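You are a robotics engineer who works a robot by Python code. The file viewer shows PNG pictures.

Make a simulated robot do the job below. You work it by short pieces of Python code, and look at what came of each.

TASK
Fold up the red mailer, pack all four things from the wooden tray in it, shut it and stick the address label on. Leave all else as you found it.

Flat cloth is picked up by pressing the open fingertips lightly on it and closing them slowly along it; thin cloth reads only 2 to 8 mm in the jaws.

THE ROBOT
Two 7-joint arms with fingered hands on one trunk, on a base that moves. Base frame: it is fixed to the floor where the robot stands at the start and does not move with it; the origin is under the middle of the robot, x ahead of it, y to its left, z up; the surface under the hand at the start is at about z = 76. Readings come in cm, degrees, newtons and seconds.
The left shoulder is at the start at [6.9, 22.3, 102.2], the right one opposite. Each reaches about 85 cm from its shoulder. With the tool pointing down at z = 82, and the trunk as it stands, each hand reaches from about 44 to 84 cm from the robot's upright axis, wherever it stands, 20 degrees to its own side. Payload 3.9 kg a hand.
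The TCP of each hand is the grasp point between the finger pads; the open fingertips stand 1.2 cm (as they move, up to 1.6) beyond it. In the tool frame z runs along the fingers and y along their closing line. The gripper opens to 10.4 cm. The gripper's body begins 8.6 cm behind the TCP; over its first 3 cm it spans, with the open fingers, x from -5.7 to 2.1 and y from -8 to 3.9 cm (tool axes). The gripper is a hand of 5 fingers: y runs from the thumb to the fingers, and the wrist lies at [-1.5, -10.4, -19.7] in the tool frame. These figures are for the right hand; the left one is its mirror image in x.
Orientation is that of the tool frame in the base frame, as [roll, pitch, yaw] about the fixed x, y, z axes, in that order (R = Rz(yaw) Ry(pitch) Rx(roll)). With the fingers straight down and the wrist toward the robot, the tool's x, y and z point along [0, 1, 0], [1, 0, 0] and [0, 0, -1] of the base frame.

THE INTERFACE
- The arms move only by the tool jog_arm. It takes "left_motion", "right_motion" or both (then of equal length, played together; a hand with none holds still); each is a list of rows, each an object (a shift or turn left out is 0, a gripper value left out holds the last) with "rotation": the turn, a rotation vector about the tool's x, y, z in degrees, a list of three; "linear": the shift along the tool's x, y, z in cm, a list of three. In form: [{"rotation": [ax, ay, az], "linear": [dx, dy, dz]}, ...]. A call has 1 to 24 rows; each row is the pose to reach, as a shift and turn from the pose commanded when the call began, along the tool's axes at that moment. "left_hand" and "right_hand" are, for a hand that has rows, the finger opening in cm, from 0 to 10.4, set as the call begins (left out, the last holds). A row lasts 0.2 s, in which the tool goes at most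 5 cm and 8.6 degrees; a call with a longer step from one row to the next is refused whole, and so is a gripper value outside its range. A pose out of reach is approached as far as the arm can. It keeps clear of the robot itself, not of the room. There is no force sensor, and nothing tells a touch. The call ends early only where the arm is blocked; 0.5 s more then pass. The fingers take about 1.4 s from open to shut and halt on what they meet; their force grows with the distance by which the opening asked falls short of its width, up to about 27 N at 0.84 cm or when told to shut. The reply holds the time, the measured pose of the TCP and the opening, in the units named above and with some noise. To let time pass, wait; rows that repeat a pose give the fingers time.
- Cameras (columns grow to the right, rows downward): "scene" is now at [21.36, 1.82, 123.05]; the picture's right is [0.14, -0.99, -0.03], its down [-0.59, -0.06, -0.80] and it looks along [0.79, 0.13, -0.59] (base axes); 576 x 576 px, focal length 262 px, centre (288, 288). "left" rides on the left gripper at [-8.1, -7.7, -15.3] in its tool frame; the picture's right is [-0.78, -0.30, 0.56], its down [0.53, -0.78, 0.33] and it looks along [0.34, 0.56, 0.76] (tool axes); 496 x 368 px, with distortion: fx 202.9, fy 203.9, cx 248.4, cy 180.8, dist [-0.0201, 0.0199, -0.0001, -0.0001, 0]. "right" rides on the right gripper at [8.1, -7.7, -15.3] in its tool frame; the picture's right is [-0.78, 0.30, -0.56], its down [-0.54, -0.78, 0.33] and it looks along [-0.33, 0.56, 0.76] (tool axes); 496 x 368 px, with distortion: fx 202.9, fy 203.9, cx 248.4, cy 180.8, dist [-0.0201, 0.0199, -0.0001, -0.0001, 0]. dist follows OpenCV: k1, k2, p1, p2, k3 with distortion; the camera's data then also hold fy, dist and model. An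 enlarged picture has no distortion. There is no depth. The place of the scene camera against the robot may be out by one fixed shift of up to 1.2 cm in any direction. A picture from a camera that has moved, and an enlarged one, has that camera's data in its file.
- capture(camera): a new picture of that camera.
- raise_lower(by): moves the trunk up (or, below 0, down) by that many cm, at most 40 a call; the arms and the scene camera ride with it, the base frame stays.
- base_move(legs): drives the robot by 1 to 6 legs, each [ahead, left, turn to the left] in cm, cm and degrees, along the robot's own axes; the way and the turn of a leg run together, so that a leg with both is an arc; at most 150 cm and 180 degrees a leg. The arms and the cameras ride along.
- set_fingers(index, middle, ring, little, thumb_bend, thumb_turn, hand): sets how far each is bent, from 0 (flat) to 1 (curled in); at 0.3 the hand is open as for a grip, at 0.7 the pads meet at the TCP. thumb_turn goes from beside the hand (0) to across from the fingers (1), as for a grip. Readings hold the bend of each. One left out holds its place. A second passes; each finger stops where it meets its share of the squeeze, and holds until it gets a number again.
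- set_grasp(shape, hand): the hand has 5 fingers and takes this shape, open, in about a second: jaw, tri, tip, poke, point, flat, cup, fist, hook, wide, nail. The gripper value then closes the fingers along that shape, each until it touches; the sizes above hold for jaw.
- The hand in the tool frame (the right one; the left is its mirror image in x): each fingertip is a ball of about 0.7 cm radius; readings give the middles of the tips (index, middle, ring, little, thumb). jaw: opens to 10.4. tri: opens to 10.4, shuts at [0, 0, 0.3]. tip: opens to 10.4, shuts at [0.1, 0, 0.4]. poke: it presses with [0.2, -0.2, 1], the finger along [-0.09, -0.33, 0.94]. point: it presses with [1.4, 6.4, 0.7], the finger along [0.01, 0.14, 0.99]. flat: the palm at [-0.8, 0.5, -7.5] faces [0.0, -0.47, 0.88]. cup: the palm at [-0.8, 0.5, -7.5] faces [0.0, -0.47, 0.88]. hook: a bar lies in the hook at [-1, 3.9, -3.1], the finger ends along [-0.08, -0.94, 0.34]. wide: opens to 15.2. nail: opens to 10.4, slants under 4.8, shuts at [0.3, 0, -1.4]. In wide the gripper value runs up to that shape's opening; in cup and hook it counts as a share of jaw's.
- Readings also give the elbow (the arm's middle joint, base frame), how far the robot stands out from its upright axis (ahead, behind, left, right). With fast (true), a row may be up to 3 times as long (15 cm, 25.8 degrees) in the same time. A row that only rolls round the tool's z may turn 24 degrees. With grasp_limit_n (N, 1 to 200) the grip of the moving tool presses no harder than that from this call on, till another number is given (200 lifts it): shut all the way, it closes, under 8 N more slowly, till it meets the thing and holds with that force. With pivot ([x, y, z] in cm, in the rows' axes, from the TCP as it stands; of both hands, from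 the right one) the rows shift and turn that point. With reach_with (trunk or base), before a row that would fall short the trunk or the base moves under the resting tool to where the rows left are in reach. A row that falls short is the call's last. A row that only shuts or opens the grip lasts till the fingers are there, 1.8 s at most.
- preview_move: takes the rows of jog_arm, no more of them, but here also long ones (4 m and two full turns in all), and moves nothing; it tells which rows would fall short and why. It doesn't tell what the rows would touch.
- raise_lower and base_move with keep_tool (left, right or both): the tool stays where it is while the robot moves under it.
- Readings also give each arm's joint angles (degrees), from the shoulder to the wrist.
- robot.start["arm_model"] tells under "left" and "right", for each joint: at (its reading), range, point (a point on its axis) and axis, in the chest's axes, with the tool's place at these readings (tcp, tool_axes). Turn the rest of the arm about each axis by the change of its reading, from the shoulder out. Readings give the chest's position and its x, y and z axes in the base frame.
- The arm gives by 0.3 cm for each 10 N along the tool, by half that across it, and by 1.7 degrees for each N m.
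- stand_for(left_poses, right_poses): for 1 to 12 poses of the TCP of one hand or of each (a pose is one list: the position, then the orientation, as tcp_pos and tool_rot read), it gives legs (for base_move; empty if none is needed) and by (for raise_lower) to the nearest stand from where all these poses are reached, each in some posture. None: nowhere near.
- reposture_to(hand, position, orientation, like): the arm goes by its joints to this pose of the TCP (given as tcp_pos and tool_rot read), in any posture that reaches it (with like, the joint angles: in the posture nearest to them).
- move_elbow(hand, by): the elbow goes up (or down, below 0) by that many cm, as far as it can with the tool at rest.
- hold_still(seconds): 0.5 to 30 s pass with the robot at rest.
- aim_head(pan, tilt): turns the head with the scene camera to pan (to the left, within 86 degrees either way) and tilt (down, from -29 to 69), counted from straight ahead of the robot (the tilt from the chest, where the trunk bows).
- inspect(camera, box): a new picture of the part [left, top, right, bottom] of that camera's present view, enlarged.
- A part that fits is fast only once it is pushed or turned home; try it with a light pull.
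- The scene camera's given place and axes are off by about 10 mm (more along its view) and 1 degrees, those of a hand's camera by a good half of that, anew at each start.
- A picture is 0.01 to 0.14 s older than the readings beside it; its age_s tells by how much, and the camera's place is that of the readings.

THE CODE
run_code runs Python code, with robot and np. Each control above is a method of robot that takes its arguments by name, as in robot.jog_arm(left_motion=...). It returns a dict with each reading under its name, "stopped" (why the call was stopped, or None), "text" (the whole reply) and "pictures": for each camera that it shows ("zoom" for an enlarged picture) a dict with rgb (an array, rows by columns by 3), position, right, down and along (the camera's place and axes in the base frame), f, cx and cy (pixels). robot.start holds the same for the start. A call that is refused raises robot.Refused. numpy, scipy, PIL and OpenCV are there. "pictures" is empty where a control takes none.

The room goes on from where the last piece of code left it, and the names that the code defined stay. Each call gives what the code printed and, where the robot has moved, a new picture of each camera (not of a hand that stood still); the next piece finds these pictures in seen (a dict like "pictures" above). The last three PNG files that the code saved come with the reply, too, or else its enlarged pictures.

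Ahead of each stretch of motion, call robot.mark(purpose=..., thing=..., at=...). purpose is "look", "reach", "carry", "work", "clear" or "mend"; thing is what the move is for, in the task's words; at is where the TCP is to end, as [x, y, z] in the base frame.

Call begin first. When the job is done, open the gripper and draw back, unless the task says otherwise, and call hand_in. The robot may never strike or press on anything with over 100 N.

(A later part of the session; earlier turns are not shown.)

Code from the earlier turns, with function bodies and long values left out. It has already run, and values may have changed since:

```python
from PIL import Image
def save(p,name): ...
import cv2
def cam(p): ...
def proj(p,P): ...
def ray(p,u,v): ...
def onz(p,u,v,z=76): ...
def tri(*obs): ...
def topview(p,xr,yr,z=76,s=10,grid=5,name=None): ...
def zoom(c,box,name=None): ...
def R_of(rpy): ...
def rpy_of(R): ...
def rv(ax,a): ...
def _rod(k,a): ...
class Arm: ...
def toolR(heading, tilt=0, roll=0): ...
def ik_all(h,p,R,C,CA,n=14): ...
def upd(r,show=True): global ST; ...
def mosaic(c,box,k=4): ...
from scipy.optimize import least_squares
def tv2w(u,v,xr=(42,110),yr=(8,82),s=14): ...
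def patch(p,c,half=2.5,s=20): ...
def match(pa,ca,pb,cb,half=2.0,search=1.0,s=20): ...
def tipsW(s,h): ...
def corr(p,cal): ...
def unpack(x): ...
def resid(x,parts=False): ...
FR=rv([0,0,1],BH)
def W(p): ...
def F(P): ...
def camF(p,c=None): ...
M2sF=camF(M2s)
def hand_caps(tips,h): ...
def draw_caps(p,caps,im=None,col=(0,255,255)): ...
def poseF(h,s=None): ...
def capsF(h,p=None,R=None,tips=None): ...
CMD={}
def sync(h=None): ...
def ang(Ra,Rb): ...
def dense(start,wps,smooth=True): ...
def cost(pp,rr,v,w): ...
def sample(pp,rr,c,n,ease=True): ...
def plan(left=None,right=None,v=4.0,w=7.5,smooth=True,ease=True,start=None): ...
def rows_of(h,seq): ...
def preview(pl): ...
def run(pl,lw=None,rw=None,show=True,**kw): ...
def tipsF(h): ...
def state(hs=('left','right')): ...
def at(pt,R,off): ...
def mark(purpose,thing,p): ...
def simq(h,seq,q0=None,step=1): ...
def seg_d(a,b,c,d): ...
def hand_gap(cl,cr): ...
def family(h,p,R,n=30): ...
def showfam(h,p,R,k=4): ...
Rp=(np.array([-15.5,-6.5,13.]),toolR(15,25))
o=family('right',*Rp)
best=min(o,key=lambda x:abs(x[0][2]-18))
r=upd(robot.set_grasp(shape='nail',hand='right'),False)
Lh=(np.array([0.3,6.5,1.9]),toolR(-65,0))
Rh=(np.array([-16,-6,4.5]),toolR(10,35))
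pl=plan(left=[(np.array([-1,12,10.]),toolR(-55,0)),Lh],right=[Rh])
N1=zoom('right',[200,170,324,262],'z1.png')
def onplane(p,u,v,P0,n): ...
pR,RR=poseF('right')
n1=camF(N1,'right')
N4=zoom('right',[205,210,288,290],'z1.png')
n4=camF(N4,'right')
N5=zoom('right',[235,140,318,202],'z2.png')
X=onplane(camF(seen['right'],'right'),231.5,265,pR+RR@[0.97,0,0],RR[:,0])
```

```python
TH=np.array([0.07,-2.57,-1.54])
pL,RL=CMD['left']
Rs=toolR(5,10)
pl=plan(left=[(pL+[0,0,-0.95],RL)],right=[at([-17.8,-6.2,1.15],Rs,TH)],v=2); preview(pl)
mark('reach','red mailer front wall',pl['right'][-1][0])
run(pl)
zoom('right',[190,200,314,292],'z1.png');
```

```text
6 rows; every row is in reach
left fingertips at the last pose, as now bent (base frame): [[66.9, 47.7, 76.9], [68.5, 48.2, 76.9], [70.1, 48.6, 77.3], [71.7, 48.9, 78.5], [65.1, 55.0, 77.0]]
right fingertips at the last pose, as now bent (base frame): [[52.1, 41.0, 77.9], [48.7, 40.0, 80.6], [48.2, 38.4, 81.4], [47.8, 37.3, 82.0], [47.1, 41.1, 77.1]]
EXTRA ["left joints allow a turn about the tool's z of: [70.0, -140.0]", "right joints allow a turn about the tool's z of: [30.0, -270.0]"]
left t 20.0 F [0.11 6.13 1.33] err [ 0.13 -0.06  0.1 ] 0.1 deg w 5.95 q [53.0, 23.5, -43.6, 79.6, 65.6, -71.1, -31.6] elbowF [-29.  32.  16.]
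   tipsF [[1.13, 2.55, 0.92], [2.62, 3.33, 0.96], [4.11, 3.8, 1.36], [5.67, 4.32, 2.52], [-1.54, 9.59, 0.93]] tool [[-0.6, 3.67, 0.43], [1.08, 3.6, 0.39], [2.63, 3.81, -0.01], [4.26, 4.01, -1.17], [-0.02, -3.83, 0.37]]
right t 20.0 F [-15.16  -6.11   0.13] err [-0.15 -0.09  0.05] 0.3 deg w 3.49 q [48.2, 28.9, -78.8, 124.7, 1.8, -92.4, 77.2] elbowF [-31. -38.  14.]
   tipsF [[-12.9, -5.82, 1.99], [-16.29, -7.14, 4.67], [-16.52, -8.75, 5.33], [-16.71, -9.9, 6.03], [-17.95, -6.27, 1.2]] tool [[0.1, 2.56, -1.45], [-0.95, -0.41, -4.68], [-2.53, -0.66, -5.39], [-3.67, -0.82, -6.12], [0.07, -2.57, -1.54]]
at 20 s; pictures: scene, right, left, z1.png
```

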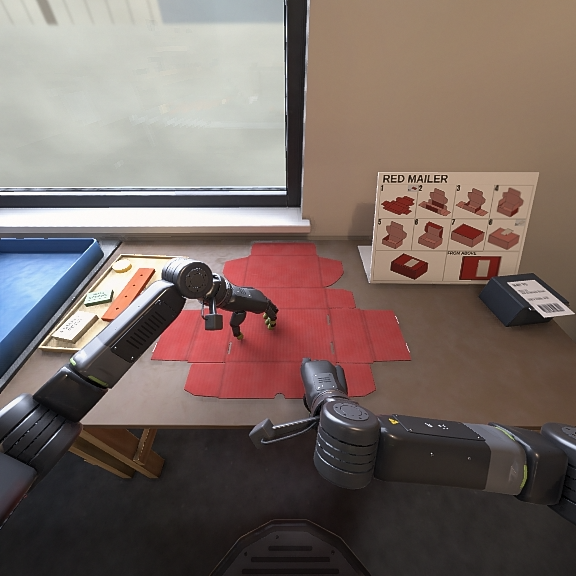

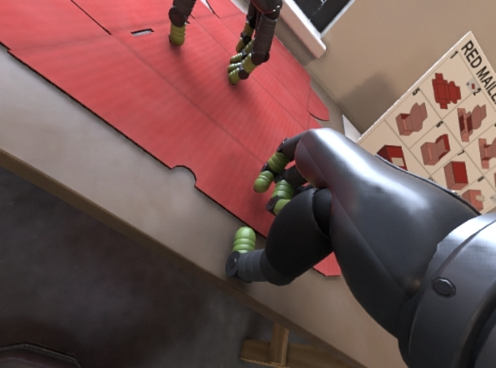

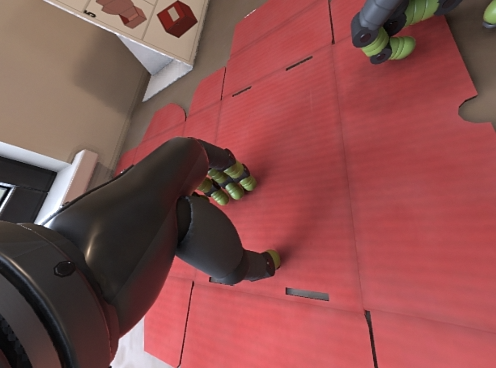

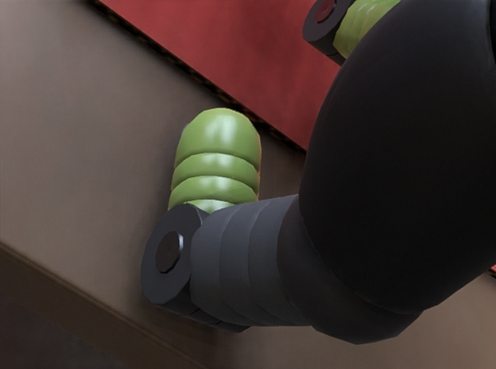

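```python
pL,RL=CMD['left']; 
mark('work','red mailer front wall',at([-15.2,-6.2,0.6],Rs,TH)[0])
pl=plan(left=[(pL+[0,0,-0.15],RL)],right=[at([-17.4,-6.2,0.58],Rs,TH)],v=0.5); run(pl)
pl=plan(right=[at([-15.4,-6.2,0.58],Rs,TH)],v=0.5); run(pl); state(['left'])
zoom('right',[190,190,314,282],'z1.png'); zoom('left',[350,0,496,108],'z2.png');
```

```text
EXTRA ["left joints allow a turn about the tool's z of: [70.0, -140.0]", "right joints allow a turn about the tool's z of: [60.0, -270.0]"]
left t 21.0 F [0.09 6.13 1.35] err [ 0.11 -0.06  0.27] 0.1 deg w 6.03 q [53.1, 23.5, -43.6, 79.4, 65.6, -71.1, -31.7] elbowF [-29.  32.  16.]
   tipsF [[1.18, 2.55, 1.03], [2.76, 3.22, 0.98], [4.09, 3.8, 1.38], [5.65, 4.32, 2.54], [-1.56, 9.58, 0.95]] tool [[-0.53, 3.7, 0.34], [1.18, 3.77, 0.39], [2.63, 3.81, -0.01], [4.26, 4.01, -1.17], [-0.02, -3.83, 0.37]]
right t 21.0 F [-14.76  -6.08  -0.31] err [-0.15 -0.05  0.18] 0.3 deg w 3.5 q [47.9, 29.0, -78.8, 123.4, 1.7, -91.0, 77.1] elbowF [-32. -38.  13.]
   tipsF [[-12.5, -5.78, 1.55], [-15.89, -7.12, 4.23], [-16.12, -8.72, 4.89], [-16.31, -9.88, 5.58], [-17.55, -6.24, 0.76]] tool [[0.1, 2.56, -1.45], [-0.95, -0.41, -4.68], [-2.53, -0.66, -5.39], [-3.67, -0.82, -6.12], [0.07, -2.57, -1.54]]
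EXTRA ["right joints allow a turn about the tool's z of: [40.0, -260.0]"]
right t 22.7 F [-12.92  -6.07  -0.39] err [-0.31 -0.05  0.1 ] 0.3 deg w 3.55 q [49.7, 28.8, -78.3, 120.4, 3.9, -88.5, 76.6] elbowF [-31. -39.  14.]
   tipsF [[-10.66, -5.78, 1.47], [-14.03, -7.12, 4.15], [-14.26, -8.72, 4.81], [-14.44, -9.88, 5.51], [-15.72, -6.11, 0.65]] tool [[0.1, 2.56, -1.45], [-0.95, -0.41, -4.68], [-2.53, -0.66, -5.39], [-3.67, -0.82, -6.12], [0.2, -2.58, -1.5]]
left t 22.7 F [0.08 6.08 1.32] err [ 0.1  -0.11  0.24] 0.1 deg w 5.62 q [53.0, 23.4, -43.7, 79.2, 65.6, -71.0, -31.9] elbowF [-28.  32.  15.]
   tipsF [[1.02, 2.58, 0.89], [2.56, 3.26, 0.94], [4.08, 3.74, 1.35], [5.64, 4.26, 2.51], [-1.31, 9.27, 0.95]] tool [[-0.63, 3.56, 0.45], [1.05, 3.6, 0.4], [2.63, 3.81, -0.01], [4.26, 4.01, -1.17], [0.09, -3.48, 0.34]]
at 23 s; pictures: scene, right, left, z1.png, z2.png
```

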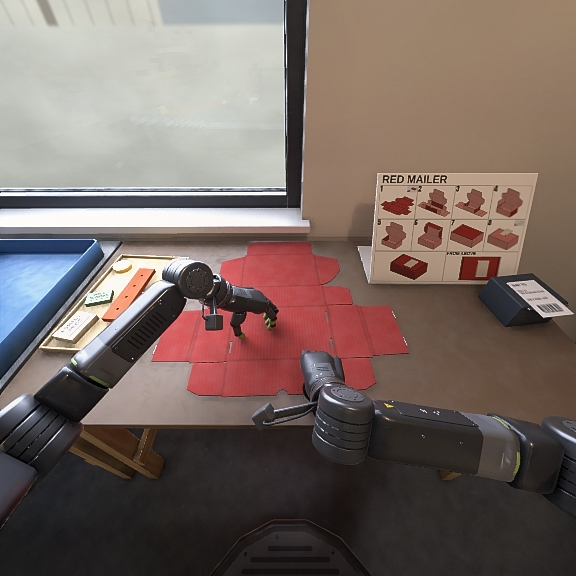

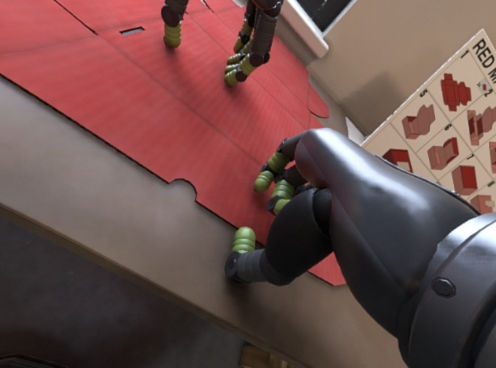

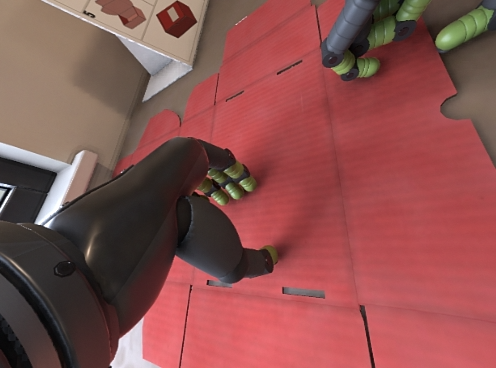

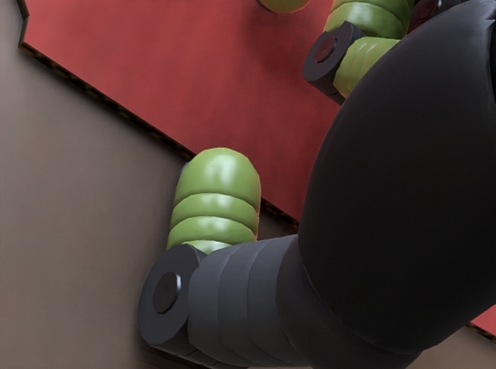

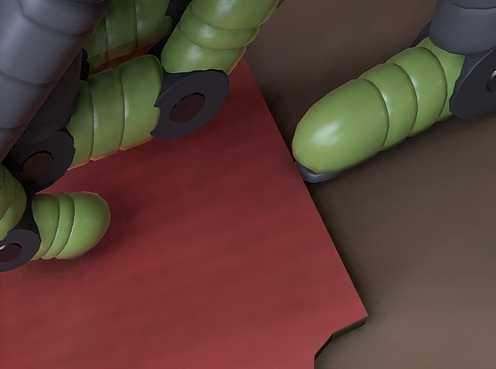

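```python
def T_(R=np.eye(3),t=(0,0,0)):
    M=np.eye(4); M[:3,:3]=R; M[:3,3]=t; return M
def hinge(pt,ax,a):
    R=rv(ax,a) if a else np.eye(3); pt=np.array(pt,float); return T_(R,pt-R@pt)
ZM=0.15
def panels(B):
    g=lambda k:B.get(k,0.)
    T0=T_(rv([0,0,1],g('yaw')),(g('u'),g('v'),g('z')))@T_(rv([0,1,0],g('pitch'))@rv([1,0,0],g('roll')))
    out={'base':(T0,[(-7.95,-12.65),(7.95,-12.65),(7.95,12.65),(-7.95,12.65)])}
    Tf=T0@hinge((-7.95,0,ZM),(0,1,0),g('f')); Tb=T0@hinge((7.95,0,ZM),(0,-1,0),g('b'))
    out['f']=(Tf,[(-7.95,-12.25),(-16.05,-12.25),(-16.05,-1.1),(-15.0,0),(-16.05,1.1),(-16.05,12.25),(-7.95,12.25)])
    out['b']=(Tb,[(7.95,-12.25),(15.95,-12.25),(15.95,12.25),(7.95,12.25)])
    Tl=Tb@hinge((15.95,0,ZM),(0,-1,0),g('l')); out['l']=(Tl,[(15.95,-11.5),(31.3,-11.5),(31.3,11.5),(15.95,11.5)])
    out['t']=(Tl@hinge((31.3,0,ZM),(0,-1,0),g('t')),[(31.3,-11),(37,-11),(38.4,-10.4),(38.9,-9),(38.9,9),(38.4,10.4),(37,11),(31.3,11)])
    for s,n in ((1,'L'),(-1,'R')):
        ear=[(8.2,12.25),(8.2,19.3),(8.6,19.65),(14.2,19.65),(15.4,17.3),(15.75,12.25)]
        out['ef'+n]=(Tf@hinge((0,s*12.25,ZM),(s,0,0),g('ef'+n)),[(-a,s*b) for a,b in ear])
        out['eb'+n]=(Tb@hinge((0,s*12.25,ZM),(s,0,0),g('eb'+n)),[(a,s*b) for a,b in ear])
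        To=T0@hinge((0,s*12.65,ZM),(s,0,0),g('o'+n)); out['o'+n]=(To,[(-8,s*12.65),(-8,s*20.65),(8,s*20.65),(8,s*12.65)])
        Ts=To@hinge((0,s*20.65,ZM),(s,0,0),g('s'+n)); out['s'+n]=(Ts,[(-7.65,s*20.65),(-7.65,s*21.4),(7.65,s*21.4),(7.65,s*20.65)])
        out['i'+n]=(Ts@hinge((0,s*21.4,ZM),(s,0,0),g('i'+n)),[(-7.65,s*21.4),(-7.3,s*29.15),(-5.7,s*29.15),(-5.5,s*29.5),(-2.9,s*29.5),(-2.7,s*29.15),(2.7,s*29.15),(2.9,s*29.5),(5.5,s*29.5),(5.7,s*29.15),(7.3,s*29.15),(7.65,s*21.4)])
        out['w'+n]=(Tl@hinge((0,s*11.4,ZM),(s,0,0),g('w'+n)),[(16.1,s*11.4),(16.6,s*13.6),(18,s*15.6),(20,s*17.2),(22.6,s*18.6),(28.1,s*18.6),(30.6,s*11.4)])
        for e,m in ((1,'f'),(-1,'n')): out['slot'+n+m]=(T0,[(e*2.6,s*11.68),(e*5.78,s*11.68),(e*5.78,s*12.1),(e*2.6,s*12.1)])
    return out
def bpt(B,k,uv,z=0.3,pn=None):
    T=(pn or panels(B))[k][0]; return (T@np.array([uv[0],uv[1],z,1]))[:3]
def overlay(p,B,name=None,col=(0,255,0),z=0.3,caps=None,skip=()):
    im=p['rgb'].copy(); pn=panels(B)
    for k,(T,poly) in pn.items():
        if k in skip: continue
        P=np.array([bpt(B,k,a,z,pn) for a in poly]); uv,zz=proj(p,P)
        if zz.min()>2 and np.abs(uv).max()<2e4: cv2.polylines(im,[(uv*16).astype(np.int32)],True,col,1,cv2.LINE_AA,4)
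    if caps: draw_caps(p,caps,im)
    if name: Image.fromarray(im).save(name)
    return im
def look(c,box,name=None): return camF(zoom(c,box,name),c)
def fit(B,keys,obs):
    def f(x):
        b=dict(B); b.update(zip(keys,x)); pn=panels(b); r=[]
        for p,k,uv,px in obs:
            u,d=proj(p,bpt(b,k,uv[:2],uv[2] if len(uv)>2 else 0.3,pn)); r+=list((u-np.array(px))/p['f']*d)
        return np.r_[r,[(a-B.get(k,0))*1e-3 for k,a in zip(keys,x)]]
    s=least_squares(f,[B.get(k,0.) for k in keys]); b=dict(B); b.update({k:round(float(a),2) for k,a in zip(keys,s.x)})
    print('fit',{k:b[k] for k in keys},'res',np.abs(s.fun[:2*len(obs)]).reshape(-1,2).max(1).round(2)); return b
def track_flat(B,pts,box=[140,230,430,410],search=2.5):
    m=camF(mosaic('scene',box,3),'scene'); obs=[]
    for k,uv in pts:
        c0=np.array([uv[0],uv[1],0.3]); c1=bpt(B,k,uv)
        cb,sc,cov=match(M2sF,c0,m,c1,1.5,search)
        if sc>0.85: obs.append((m,k,uv,proj(m,cb)[0]))
        else: print('no match',k,uv,round(sc,2))
    return fit(B,['u','v','yaw'],obs),m
FLAT=[('iR',(7.3,-29.2)),('iR',(-7.3,-29.2)),('iL',(-7.3,29.1)),('efL',(-14.2,19.65)),('wR',(28.1,-18.6)),('base',(4.2,-11.9)),('base',(-4.2,11.9)),('ebR',(14.2,-19.65))]
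BX,m=track_flat({'yaw':3,'u':0.6},FLAT); overlay(m,BX,'z1.png');
print([bpt(BX,'t',a).round(2) for a in ((38.9,-9),(38.9,9))])
```

```text
fit {'u': 0.71, 'v': 0.05, 'yaw': 2.08} res [0.06 0.01 0.02 0.04 0.01 0.02 0.04 0.01]
[array([39.91, -7.53,  0.3 ]), array([39.26, 10.46,  0.3 ])]
at 23 s; pictures: z1.png
```

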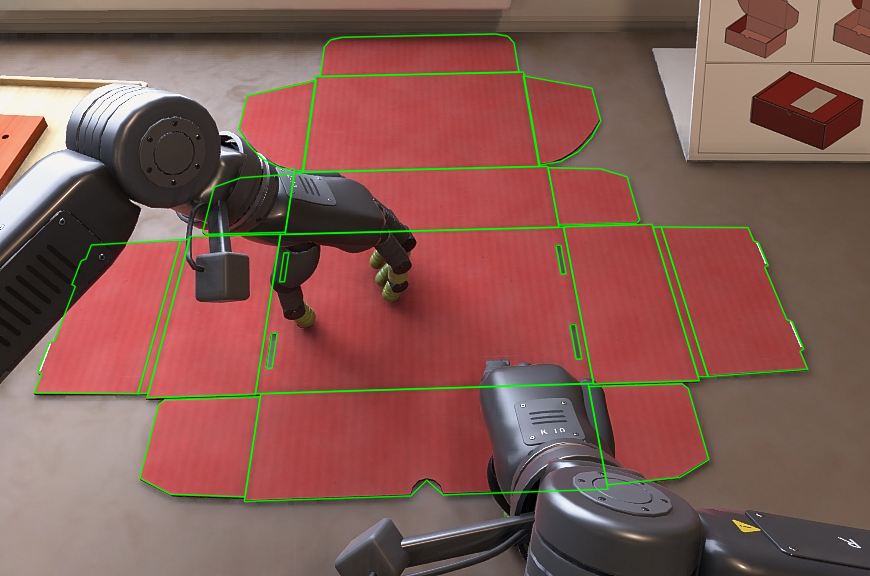

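```python
def arc_front(th,off=(-0.28,0.43),r=8.1,v=-6.2): 
    t=np.radians(th); return np.array([-7.02-r*np.cos(t)+off[0],v,0.15+r*np.sin(t)+off[1]])
wp=[at(arc_front(t),Rs,TH) for t in (5,10,15,20,25)]
mark('work','red mailer front wall',wp[-1][0])
run(plan(right=wp,v=0.7)); state(['left'])
zoom('right',[170,170,335,292],'z1.png'); zoom('left',[350,0,496,108],'z2.png');
```

```text
EXTRA ["right joints allow a turn about the tool's z of: [30.0, -250.0]"]
right t 24.8 F [-11.96  -6.08   2.89] err [-0.11 -0.06 -0.05] 0.3 deg w 3.48 q [52.4, 28.2, -75.0, 122.3, 7.8, -91.8, 74.2] elbowF [-30. -38.  15.]
   tipsF [[-9.71, -5.79, 4.76], [-13.1, -7.12, 7.43], [-13.33, -8.72, 8.09], [-13.52, -9.88, 8.78], [-14.77, -6.12, 3.91]] tool [[0.1, 2.56, -1.45], [-0.95, -0.41, -4.68], [-2.53, -0.66, -5.39], [-3.67, -0.82, -6.12], [0.2, -2.58, -1.5]]
left t 24.8 F [0.08 6.1  1.35] err [ 0.1  -0.09  0.27] 0.1 deg w 6.13 q [53.0, 23.5, -43.6, 79.4, 65.7, -71.0, -31.9] elbowF [-28.  32.  15.]
   tipsF [[1.13, 2.51, 0.93], [2.67, 3.26, 0.94], [4.08, 3.76, 1.39], [5.63, 4.28, 2.55], [-1.55, 9.62, 1.01]] tool [[-0.57, 3.69, 0.45], [1.14, 3.66, 0.44], [2.63, 3.81, -0.01], [4.26, 4.01, -1.17], [0.02, -3.88, 0.3]]
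at 25 s; pictures: scene, right, left, z1.png, z2.png
```

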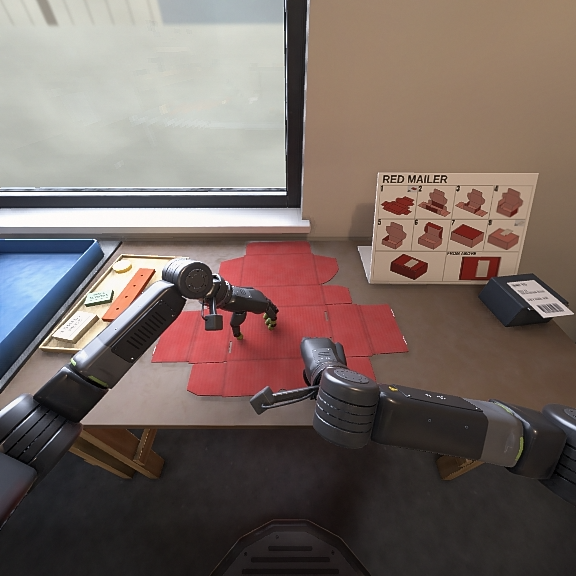

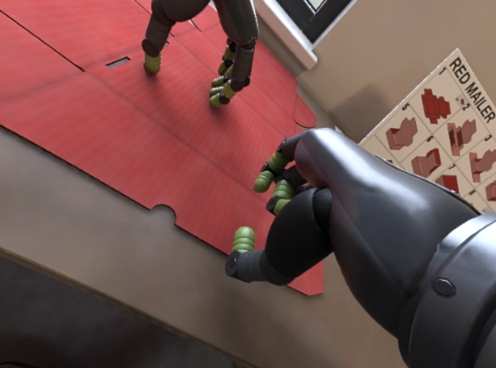

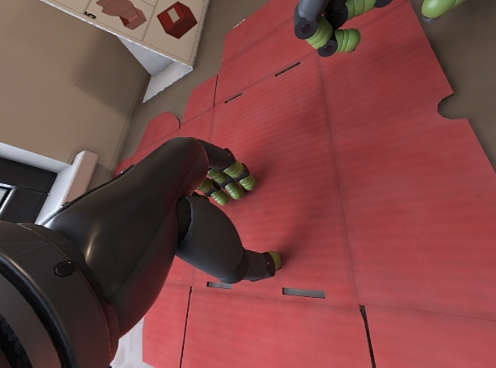

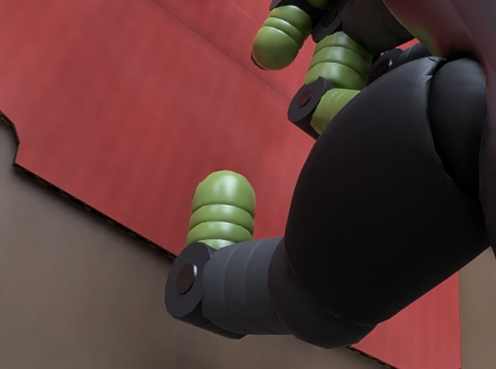

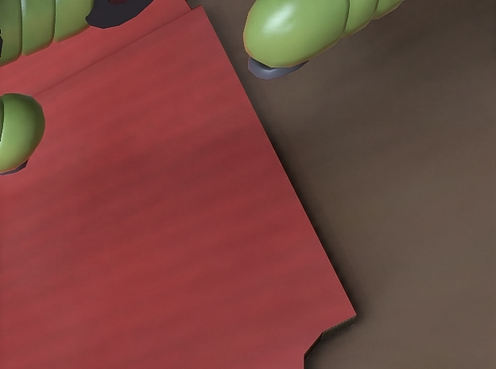

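```python
m=camF(mosaic('scene',[20,400,560,450],4),'scene'); topview(m,(-25,-17),(-40,40),z=-0.05,s=12,grid=2,name='z1.png')
IT=np.array([1.3,10.6,-1.9])
def famD(h,p,R,d):
    o=family(h,np.array(p)+[d,0,0],R,14); o=[x for x in o if x[0][2]>8]
    return '%d(j4 %d)'%(max(x[2] for x in o),o[0][1][3]) if o else '-'
tests=[('left','hold1',(np.array([-18.5,5,1.3]),toolR(-10,0))),('left','hold1t',(np.array([-18.5,5,2]),toolR(-10,15))),('left','hold2',(np.array([-17,6,1.3]),toolR(-85,0))),
('right','back0',at((-2.5,-10.5,1.5),toolR(70,8),IT)),('right','back1',at((-11,-10.5,6.5),toolR(70,8),IT)),('right','front0',at((-31,-6,-1.5),toolR(70,8),IT)),('right','front1',at((-22,-6,6),toolR(70,8),IT)),('right','wing',at((-22,-18,-1.5),toolR(25,8),IT))]
for d in (8,12,16): print(d,[(n,famD(h,*pr,d)) for h,n,pr in tests])
```

```text
8 [('hold1', '27(j4 116)'), ('hold1t', '20(j4 123)'), ('hold2', '50(j4 93)'), ('back0', '57(j4 61)'), ('back1', '51(j4 92)'), ('front0', '18(j4 125)'), ('front1', '25(j4 118)'), ('wing', '11(j4 132)')]
12 [('hold1', '35(j4 108)'), ('hold1t', '28(j4 115)'), ('hold2', '58(j4 82)'), ('back0', '42(j4 44)'), ('back1', '59(j4 81)'), ('front0', '24(j4 119)'), ('front1', '34(j4 109)'), ('wing', '16(j4 127)')]
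16 [('hold1', '42(j4 99)'), ('hold1t', '35(j4 108)'), ('hold2', '52(j4 70)'), ('back0', '-'), ('back1', '53(j4 69)'), ('front0', '32(j4 111)'), ('front1', '43(j4 100)'), ('wing', '22(j4 121)')]
at 25 s; pictures: z1.png
```

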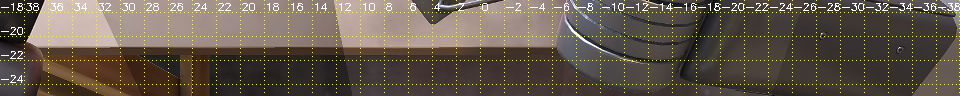

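```python
sync()
RL1=toolR(-8,0); RR1=toolR(70,8)
pL=CMD['left'][0]; pR=CMD['right'][0]
Lw=[(pL+[0.5,0,2.0],toolR(-60,0)),(np.array([10.4,5,4.0]),RL1)]
Rw=[(pR+[0,-6,3],toolR(20,10)),at((8,-24,6),RR1,IT)]
pl=plan(left=Lw,right=Rw); preview(pl)
print(min(hand_gap(capsF('left',*a),capsF('right',*b)) for a,b in zip(pl['left'],pl['right'])))
mark('reach','red mailer, to slide it to the table edge',[-0.6,5,4])
run(pl,lw=10.4,show=False)
upd(robot.set_grasp(shape='flat',hand='right'),False)
r=upd(robot.base_move(legs=[[-11,0,0]]),False); print(r['stopped'],r['robot x, y, heading'])
sync(); state()
```

```text
12 rows; every row is in reach
left fingertips at the last pose, as now bent (base frame): [[79.9, 47.5, 79.3], [80.3, 49.2, 79.3], [80.8, 50.7, 79.7], [81.4, 52.2, 80.9], [72.7, 50.0, 79.5]]
right fingertips at the last pose, as now bent (base frame): [[68.3, 12.9, 80.4], [67.8, 9.4, 83.2], [69.0, 8.3, 84.0], [69.9, 7.5, 84.7], [66.0, 8.3, 79.8]]
10.408419809341927
EXTRA ["left joints allow a turn about the tool's z of: [70.0, -70.0]", "right joints allow a turn about the tool's z of: [50.0, -10.0]"]
None [-0.71, 50.81, -6.4]
left t 31.2 F [-0.35  5.14  3.64] err [0. 0. 0.] 0.0 deg w 9.88 q [60.0, 9.5, -43.7, 66.9, 24.4, -72.2, 27.3] elbowF [-36.  24.  17.]
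   tipsF [[5.35, 3.64, 3.25], [5.68, 5.36, 3.19], [5.96, 7.01, 3.47], [5.63, 8.6, 5.26], [-6.19, 6.0, 3.48]] tool [[-0.66, 5.86, 0.31], [1.09, 5.94, 0.38], [2.76, 5.98, 0.1], [4.29, 5.4, -1.68], [0.01, -5.9, 0.23]]
right t 31.2 F [ -4.82 -33.98   2.64] err [0. 0. 0.] 0.0 deg w 9.59 q [72.8, 40.5, -67.1, 41.4, 118.0, -71.1, -82.2] elbowF [-38. -44.  26.]
   tipsF [[-2.85, -24.99, 6.45], [-0.27, -24.8, 6.17], [1.3, -26.42, 6.31], [2.75, -29.23, 7.27], [-6.96, -27.91, 8.13]] tool [[1.21, 9.57, -2.49], [-1.15, 10.58, -2.06], [-3.18, 9.62, -2.34], [-5.5, 7.63, -3.59], [4.08, 5.7, -4.74]]
at 31 s; pictures: scene, right, left
```

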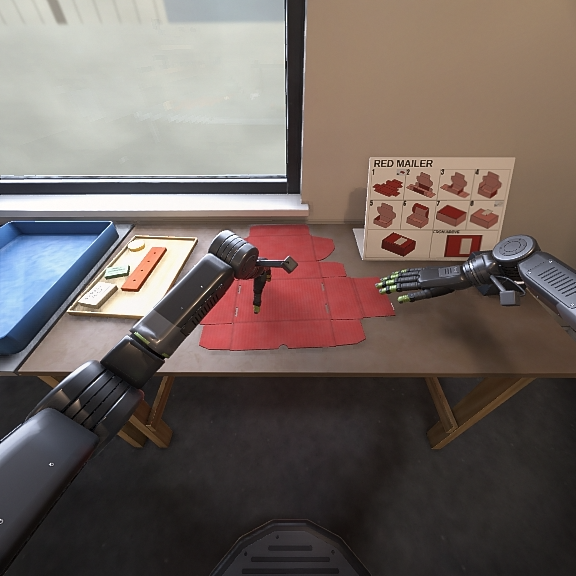

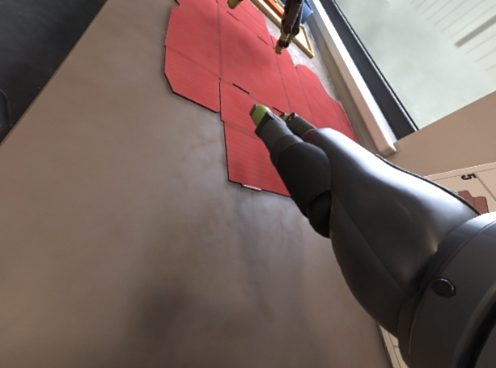

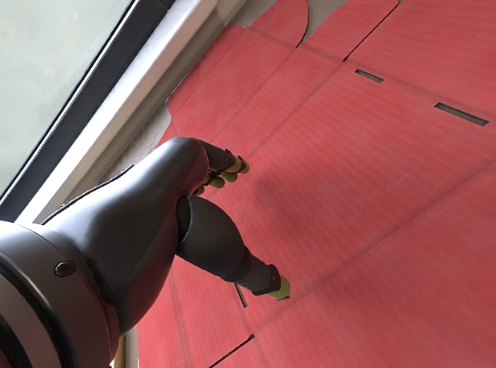

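```python
BX,m=track_flat(BX,[('iR',(-7.3,-29.2)),('efL',(-14.2,19.65)),('efR',(-14.2,-19.65)),('wR',(28.1,-18.6)),('base',(4.2,-11.9)),('base',(-4.2,11.9)),('ebR',(14.2,-19.65))],box=[170,210,420,360])
def TB(B): return T_(rv([0,0,1],B['yaw']),(B['u'],B['v'],0))
def xf(T,pr): return (T[:3,:3]@pr[0]+T[:3,3],T[:3,:3]@pr[1])
pL,RL=CMD['left']; RL=rv([0,-1,0],1.0)@RL
tp=np.array(ST['left_fingertips'])@RL.T
hold=(np.array([pL[0]-0.25,pL[1],0.72-tp[[0,1,4],2].mean()]),RL)
mark('reach','red mailer base',hold[0]); run(plan(left=[hold],v=1.2))
Bt={'u':-16.9,'v':0,'yaw':0}
goal=xf(TB(Bt)@np.linalg.inv(TB(BX)),hold)
pl=plan(left=[goal],v=2.0); preview(pl)
mark('work','red mailer, slid over the table edge',goal[0]); run(pl)
```

```text
fit {'u': 0.82, 'v': 0.17, 'yaw': 2.65} res [0.04 0.02 0.04 0.01 0.03 0.03 0.02]
EXTRA ["left joints allow a turn about the tool's z of: [60.0, -70.0]"]
left t 32.1 F [-0.41  5.13  1.18] err [ 0.19 -0.01  0.16] 0.5 deg w 9.85 q [57.6, 9.5, -44.3, 66.4, 22.3, -68.4, 27.9] elbowF [-36.  24.  16.]
   tipsF [[5.29, 3.63, 0.93], [5.63, 5.35, 0.88], [5.91, 6.99, 1.17], [5.53, 8.58, 2.95], [-6.24, 6.01, 0.87]] tool [[-0.66, 5.86, 0.31], [1.09, 5.94, 0.38], [2.76, 5.98, 0.1], [4.29, 5.4, -1.68], [0.01, -5.9, 0.23]]
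11 rows; every row is in reach
left fingertips at the last pose, as now bent (base frame): [[53.6, 49.9, 76.8], [54.1, 51.6, 76.7], [54.7, 53.1, 77.1], [54.6, 54.8, 78.8], [42.5, 54.1, 76.8]]
EXTRA ["left joints allow a turn about the tool's z of: [210.0, -60.0]"]
left t 34.8 F [-17.98   5.12   1.16] err [0.11 0.09 0.14] 1.0 deg w 9.87 q [38.1, 22.7, -46.7, 111.5, 15.7, -85.9, 40.9] elbowF [-45.  31.  10.]
   tipsF [[-12.34, 3.37, 0.98], [-11.93, 5.08, 0.92], [-11.58, 6.71, 1.21], [-11.91, 8.32, 2.98], [-23.76, 6.24, 0.79]] tool [[-0.66, 5.86, 0.31], [1.09, 5.94, 0.38], [2.76, 5.98, 0.1], [4.29, 5.4, -1.68], [0.01, -5.9, 0.23]]
at 35 s; pictures: scene, left, 097_zoom.png, 098_zoom.png
```

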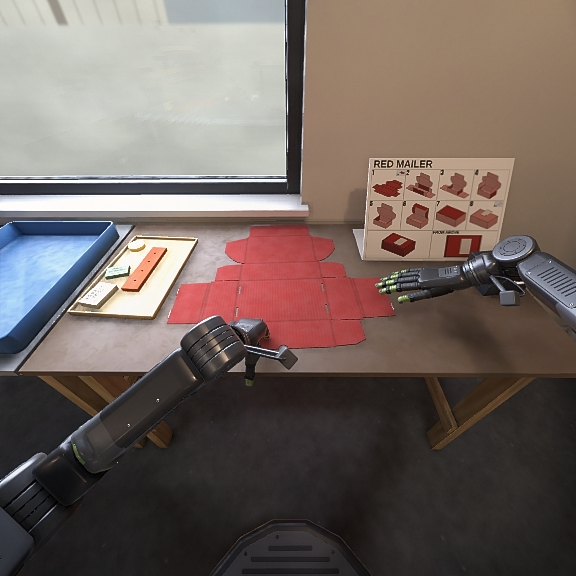

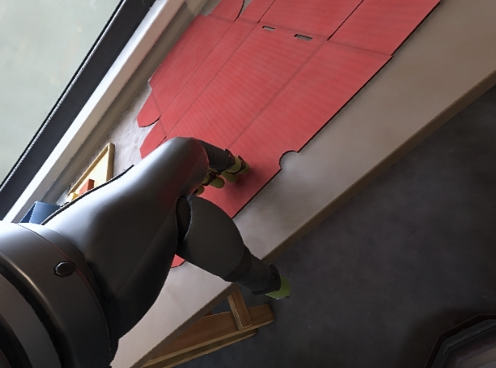

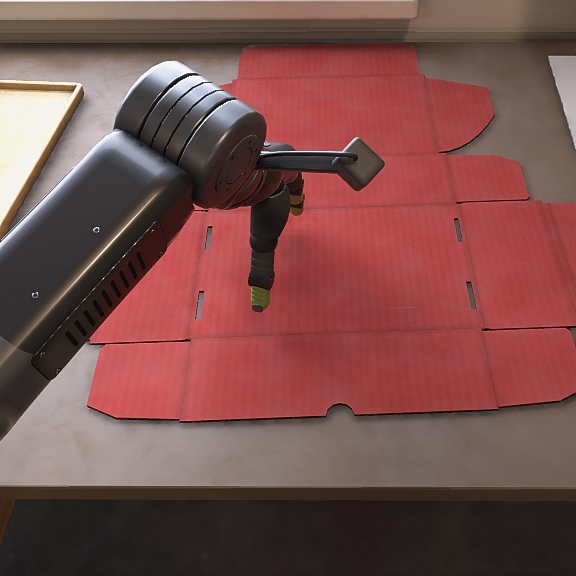

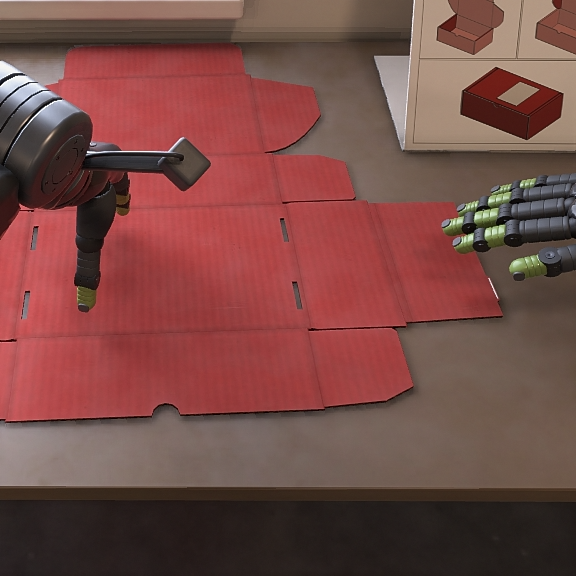

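```python
ml=camF(mosaic('left',[130,0,440,260],3),'left')
obs=[]
for k,uv in [('base',(4.2,-11.9)),('base',(-4.2,-11.9)),('f',(-15.3,0)),('efR',(-14.2,-19.65)),('f',(-16.05,-12.25)),('ebR',(14.2,-19.65)),('base',(7.95,-12.65)),('base',(-7.95,-12.65)),('efL',(-14.2,19.65)),('oR',(-8,-20.65))]:
    c0=np.array([uv[0],uv[1],0.3]); c1=bpt(BX,k,uv); cb,sc,cov=match(M2sF,c0,ml,c1,1.5,1.2); print(k,uv,round(sc,2),(cb-c1).round(2),cov)
    if sc>0.85 and cov>0.9: obs.append((ml,k,uv,proj(ml,cb)[0]))
b=fit(BX,['u','v','yaw','z'],obs); overlay(ml,b,'z1.png')
zoom('left',[200,135,283,197],'z2.png'); zoom('right',[150,0,315,122],'z3.png');
```

```text
base (4.2, -11.9) 0.95 [ 0.05 -0.15  0.  ] 1.0
base (-4.2, -11.9) 0.95 [ 0.25 -0.15  0.  ] 0.9999158320006734
f (-15.3, 0) 0.99 [ 0.15 -0.2   0.  ] 1.0
efR (-14.2, -19.65) 0.74 [-1.1  1.2  0. ] 0.12591532699267738
f (-16.05, -12.25) 0.99 [ 0.15 -0.15  0.  ] 0.9717195522262436
ebR (14.2, -19.65) 0.0 [-1.2 -1.2  0. ] 0.0
base (7.95, -12.65) 0.86 [ 0.   -0.05  0.  ] 1.0
base (-7.95, -12.65) 0.91 [ 0.15 -0.2   0.  ] 1.0
efL (-14.2, 19.65) 0.77 [ 0.65 -0.7   0.  ] 0.27750189377998485
oR (-8, -20.65) 0.0 [-1.2 -1.2  0. ] 0.0
fit {'u': 1.0, 'v': -0.0, 'yaw': 2.81, 'z': -0.06} res [0.05 0.07 0.02 0.02 0.06 0.04]
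at 35 s; pictures: z1.png, z2.png, z3.png
```

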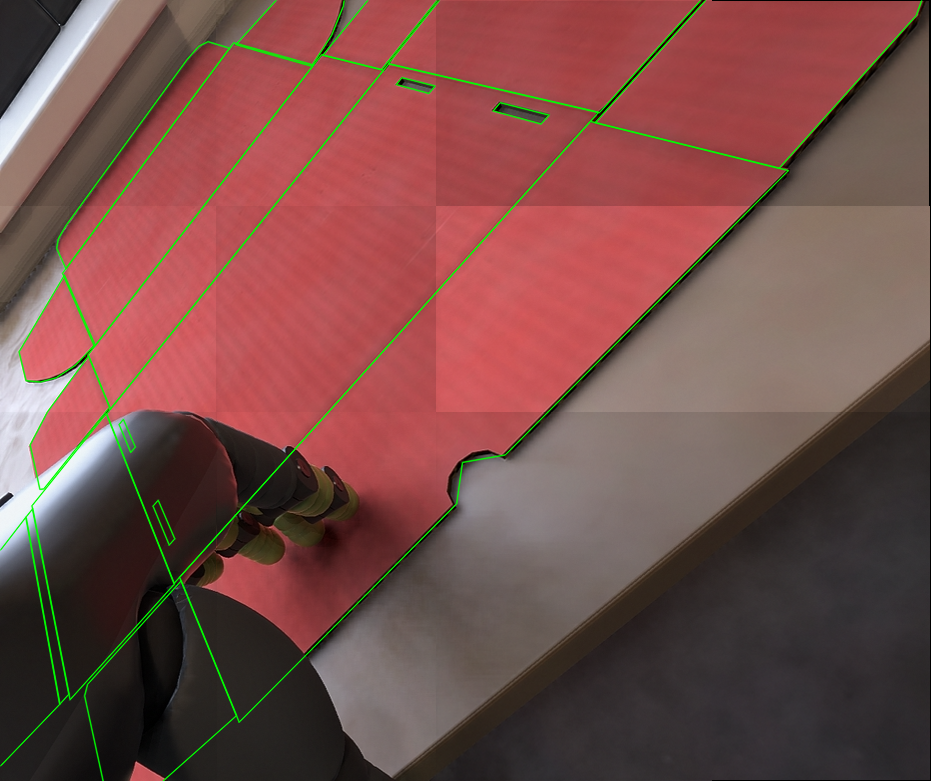

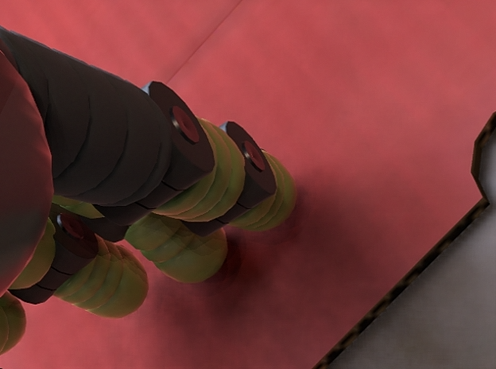

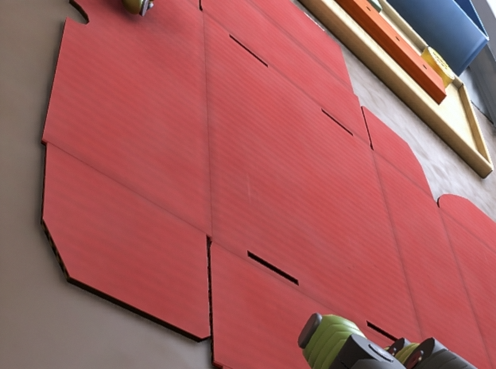

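```python
def off_sync(h):
    CMD[h]=poseF(h)
sync('left')
RL=rv([0,-1,0],0.5)@RL1
tp=np.array(ST['left_fingertips'])@RL.T
hold=(np.array([-0.6,4.6,0.55-tp[[0,1,4],2].mean()]),RL)
mark('mend','red mailer base',hold[0])
run(plan(left=[(CMD['left'][0]+[2,0,2.2],CMD['left'][1]),(hold[0]+[-1.5,0,2.2],RL),(hold[0]+[0,0,0.8],RL)],v=3.5))
e=poseF('left')[0]-CMD['left'][0]
run(plan(left=[(hold[0]-[0,0,e[2]],RL)],v=0.4))
run(plan(left=[(CMD['left'][0]+[-2.5,0,0],RL)],v=0.8))
PTS=[('iR',(-7.3,-29.2)),('efL',(-14.2,19.65)),('efR',(-14.2,-19.65)),('wR',(28.1,-18.6)),('base',(4.2,-11.9)),('base',(-4.2,-11.9)),('f',(-15.3,0)),('ebR',(14.2,-19.65))]
B2,m=track_flat(dict(BX,u=BX['u']-1.2),PTS,box=[170,210,420,360]); overlay(m,B2,'z1.png');
```

```text
EXTRA ["left joints allow a turn about the tool's z of: [60.0, -70.0]"]
left t 36.7 F [-0.6   4.76  1.28] err [-0.    0.16 -0.36] 0.8 deg w 9.79 q [57.6, 8.2, -43.1, 65.9, 21.6, -69.8, 27.5] elbowF [-36.  23.  16.]
   tipsF [[5.1, 3.26, 0.94], [5.43, 4.98, 0.88], [5.71, 6.63, 1.16], [5.37, 8.22, 2.95], [-6.44, 5.62, 1.07]] tool [[-0.66, 5.86, 0.31], [1.09, 5.94, 0.38], [2.76, 5.98, 0.1], [4.29, 5.4, -1.68], [0.01, -5.9, 0.23]]
EXTRA ["left joints allow a turn about the tool's z of: [60.0, -70.0]"]
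left t 37.5 F [-0.7   4.52  1.17] err [-0.1  -0.08 -0.04] 0.3 deg w 9.78 q [57.2, 8.2, -43.3, 66.0, 21.0, -68.9, 27.8] elbowF [-36.  24.  16.]
   tipsF [[5.0, 3.03, 0.92], [5.19, 4.82, 0.93], [5.61, 6.4, 1.14], [5.23, 7.99, 2.92], [-6.54, 5.37, 0.87]] tool [[-0.66, 5.86, 0.31], [1.14, 5.79, 0.3], [2.76, 5.98, 0.1], [4.29, 5.4, -1.68], [0.01, -5.9, 0.23]]
EXTRA ["left joints allow a turn about the tool's z of: [80.0, -80.0]"]
left t 39.2 F [-3.    4.53  1.1 ] err [ 0.1  -0.07 -0.11] 0.5 deg w 9.88 q [54.3, 11.0, -44.6, 74.2, 20.3, -72.0, 31.2] elbowF [-37.  25.  14.]
   tipsF [[2.71, 3.05, 0.87], [3.15, 4.67, 0.82], [3.31, 6.42, 1.11], [2.95, 8.07, 2.96], [-8.84, 5.38, 0.77]] tool [[-0.66, 5.86, 0.31], [1.0, 6.07, 0.38], [2.76, 5.98, 0.1], [4.35, 5.42, -1.75], [0.01, -5.9, 0.23]]
fit {'u': 0.72, 'v': 0.1, 'yaw': 2.88} res [0.07 0.29 0.1  0.05 0.05 0.09 0.04 0.01]
at 39 s; pictures: scene, left, z1.png
```

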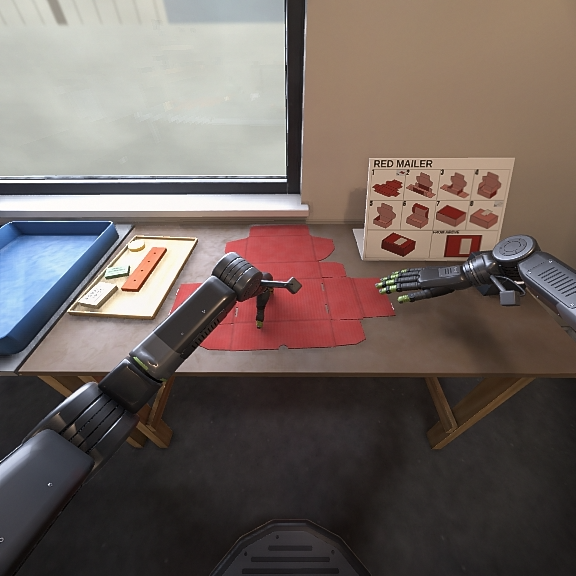

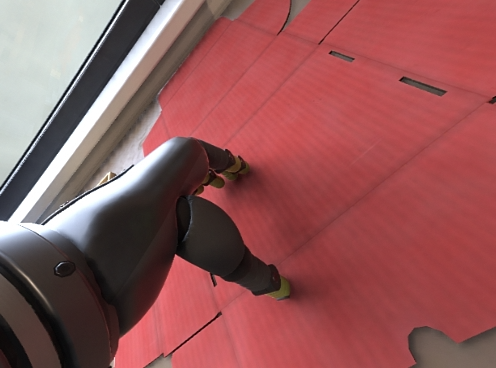

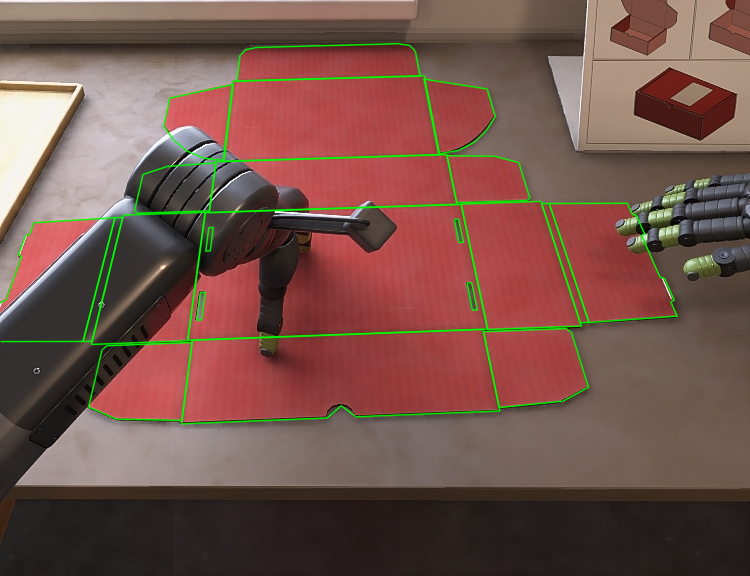

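```python
p,R=CMD['left']
mark('work','red mailer, slid over the table edge',[-18,4.6,1])
run(plan(left=[(p+[0.6,0,0.5],R),(p+[2.4,0,0.5],R),(p+[2.6,0,-0.7],R)],v=1.0))
run(plan(left=[(CMD['left'][0]+[-2.5,0,0],R)],v=0.8))
B2,m=track_flat(dict(BX,u=BX['u']-1.2),PTS,box=[170,210,420,360]); overlay(m,B2,'z1.png');
```

```text
EXTRA ["left joints allow a turn about the tool's z of: [60.0, -70.0]"]
left t 41.0 F [-0.47  4.4   1.18] err [ 0.03 -0.2   0.67] 1.1 deg w 9.89 q [57.2, 8.5, -44.2, 65.6, 20.9, -67.3, 28.5] elbowF [-36.  24.  16.]
   tipsF [[5.24, 2.9, 1.02], [5.87, 4.63, 0.94], [5.85, 6.27, 1.25], [5.46, 7.81, 3.15], [-6.51, 5.3, 1.01]] tool [[-0.66, 5.86, 0.31], [1.14, 6.23, 0.41], [2.76, 5.98, 0.1], [4.24, 5.42, -1.81], [0.01, -6.11, 0.01]]
EXTRA ["left joints allow a turn about the tool's z of: [80.0, -80.0]"]
left t 42.7 F [-2.62  4.4   1.08] err [ 0.38 -0.2   0.57] 0.8 deg w 9.61 q [54.3, 10.6, -44.1, 73.1, 20.1, -71.0, 30.5] elbowF [-38.  25.  15.]
   tipsF [[3.09, 2.9, 0.89], [3.76, 4.56, 0.92], [3.69, 6.26, 1.11], [3.55, 7.87, 3.05], [-8.37, 5.27, 0.84]] tool [[-0.66, 5.86, 0.31], [1.08, 6.29, 0.29], [2.76, 5.98, 0.1], [4.34, 5.64, -1.84], [0.03, -5.82, 0.11]]
fit {'u': 0.5, 'v': 0.1, 'yaw': 3.03} res [0.05 0.25 0.1  0.02 0.04 0.05 0.07 0.03]
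at 43 s; pictures: scene, left, z1.png
```

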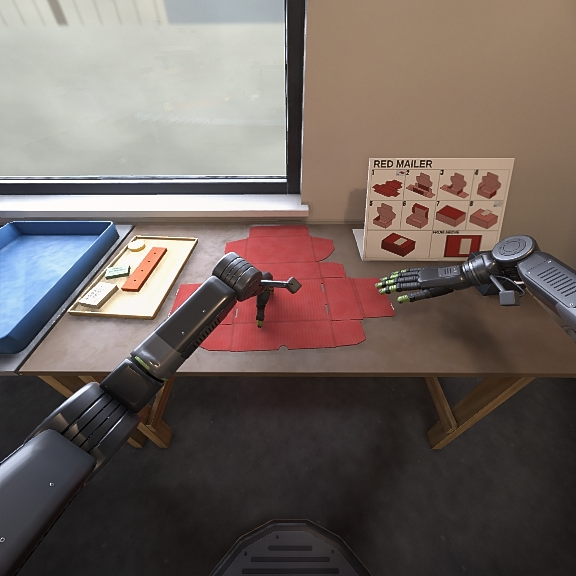

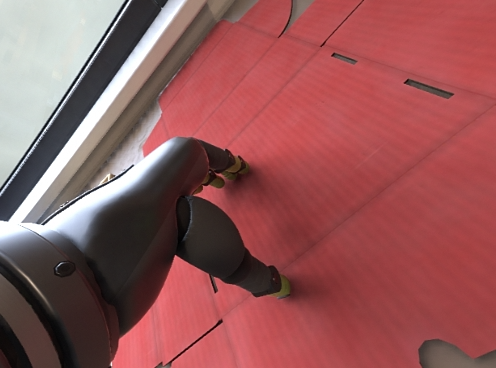

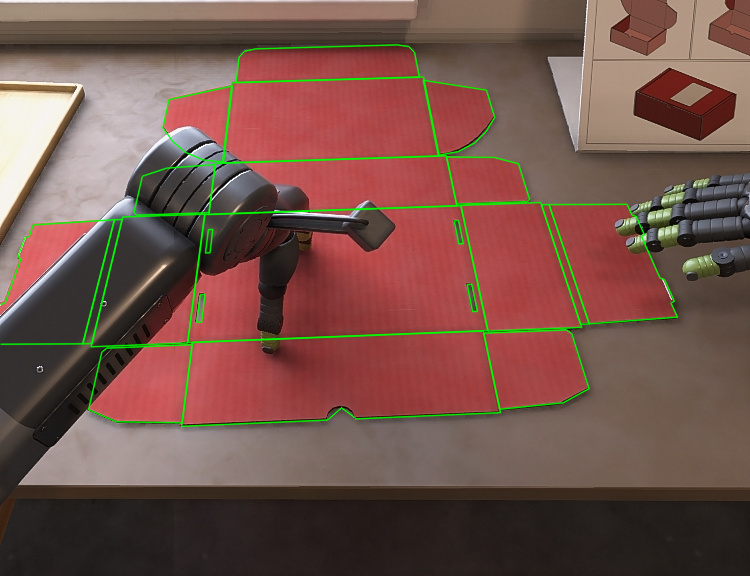

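```python
BX=B2
def inB(B,p): return (TB(B)@np.r_[p,1])[:3]
MT={'left':np.array([1.12,5.95,0.36]),'right':np.array([-1.1,5.89,0.35])}
def hookpose(B,h,z,du=0):
    s=1 if h=='left' else -1
    return at(inB(B,[8.2+du,s*24.5,z]),toolR(B['yaw'],-6),MT[h])
HL,HR=hookpose(BX,'left',2.2,0.9),hookpose(BX,'right',2.2,0.9)
p,R=CMD['left']
pl=plan(left=[(p+[0.5,1,3.5],R),HL],right=[(CMD['right'][0]+[2,2,2.5],toolR(50,4)),HR]); preview(pl)
for h in pl: print(h,[np.round(x) for x in simq(h,pl[h])[-1]])
```

```text
12 rows; every row is in reach
left fingertips at the last pose, as now bent (base frame): [[76.4, 67.3, 77.8], [76.5, 69.0, 77.7], [76.8, 70.7, 78.1], [76.7, 72.2, 79.9], [65.0, 68.5, 79.3]]
right fingertips at the last pose, as now bent (base frame): [[77.7, 22.2, 80.8], [78.5, 19.8, 80.2], [77.5, 17.8, 80.7], [75.4, 15.6, 82.1], [74.2, 25.3, 83.4]]
left [array([ 64.,  20., -35.,  53.,  32., -70.,  17.]), np.float64(0.0), array([-36.,  30.,  20.])]
right [array([ 86.,  20., -92.,  41.,  76., -50.,  24.]), np.float64(0.0), array([-32., -34.,  29.])]
at 45 s; pictures: scene
```

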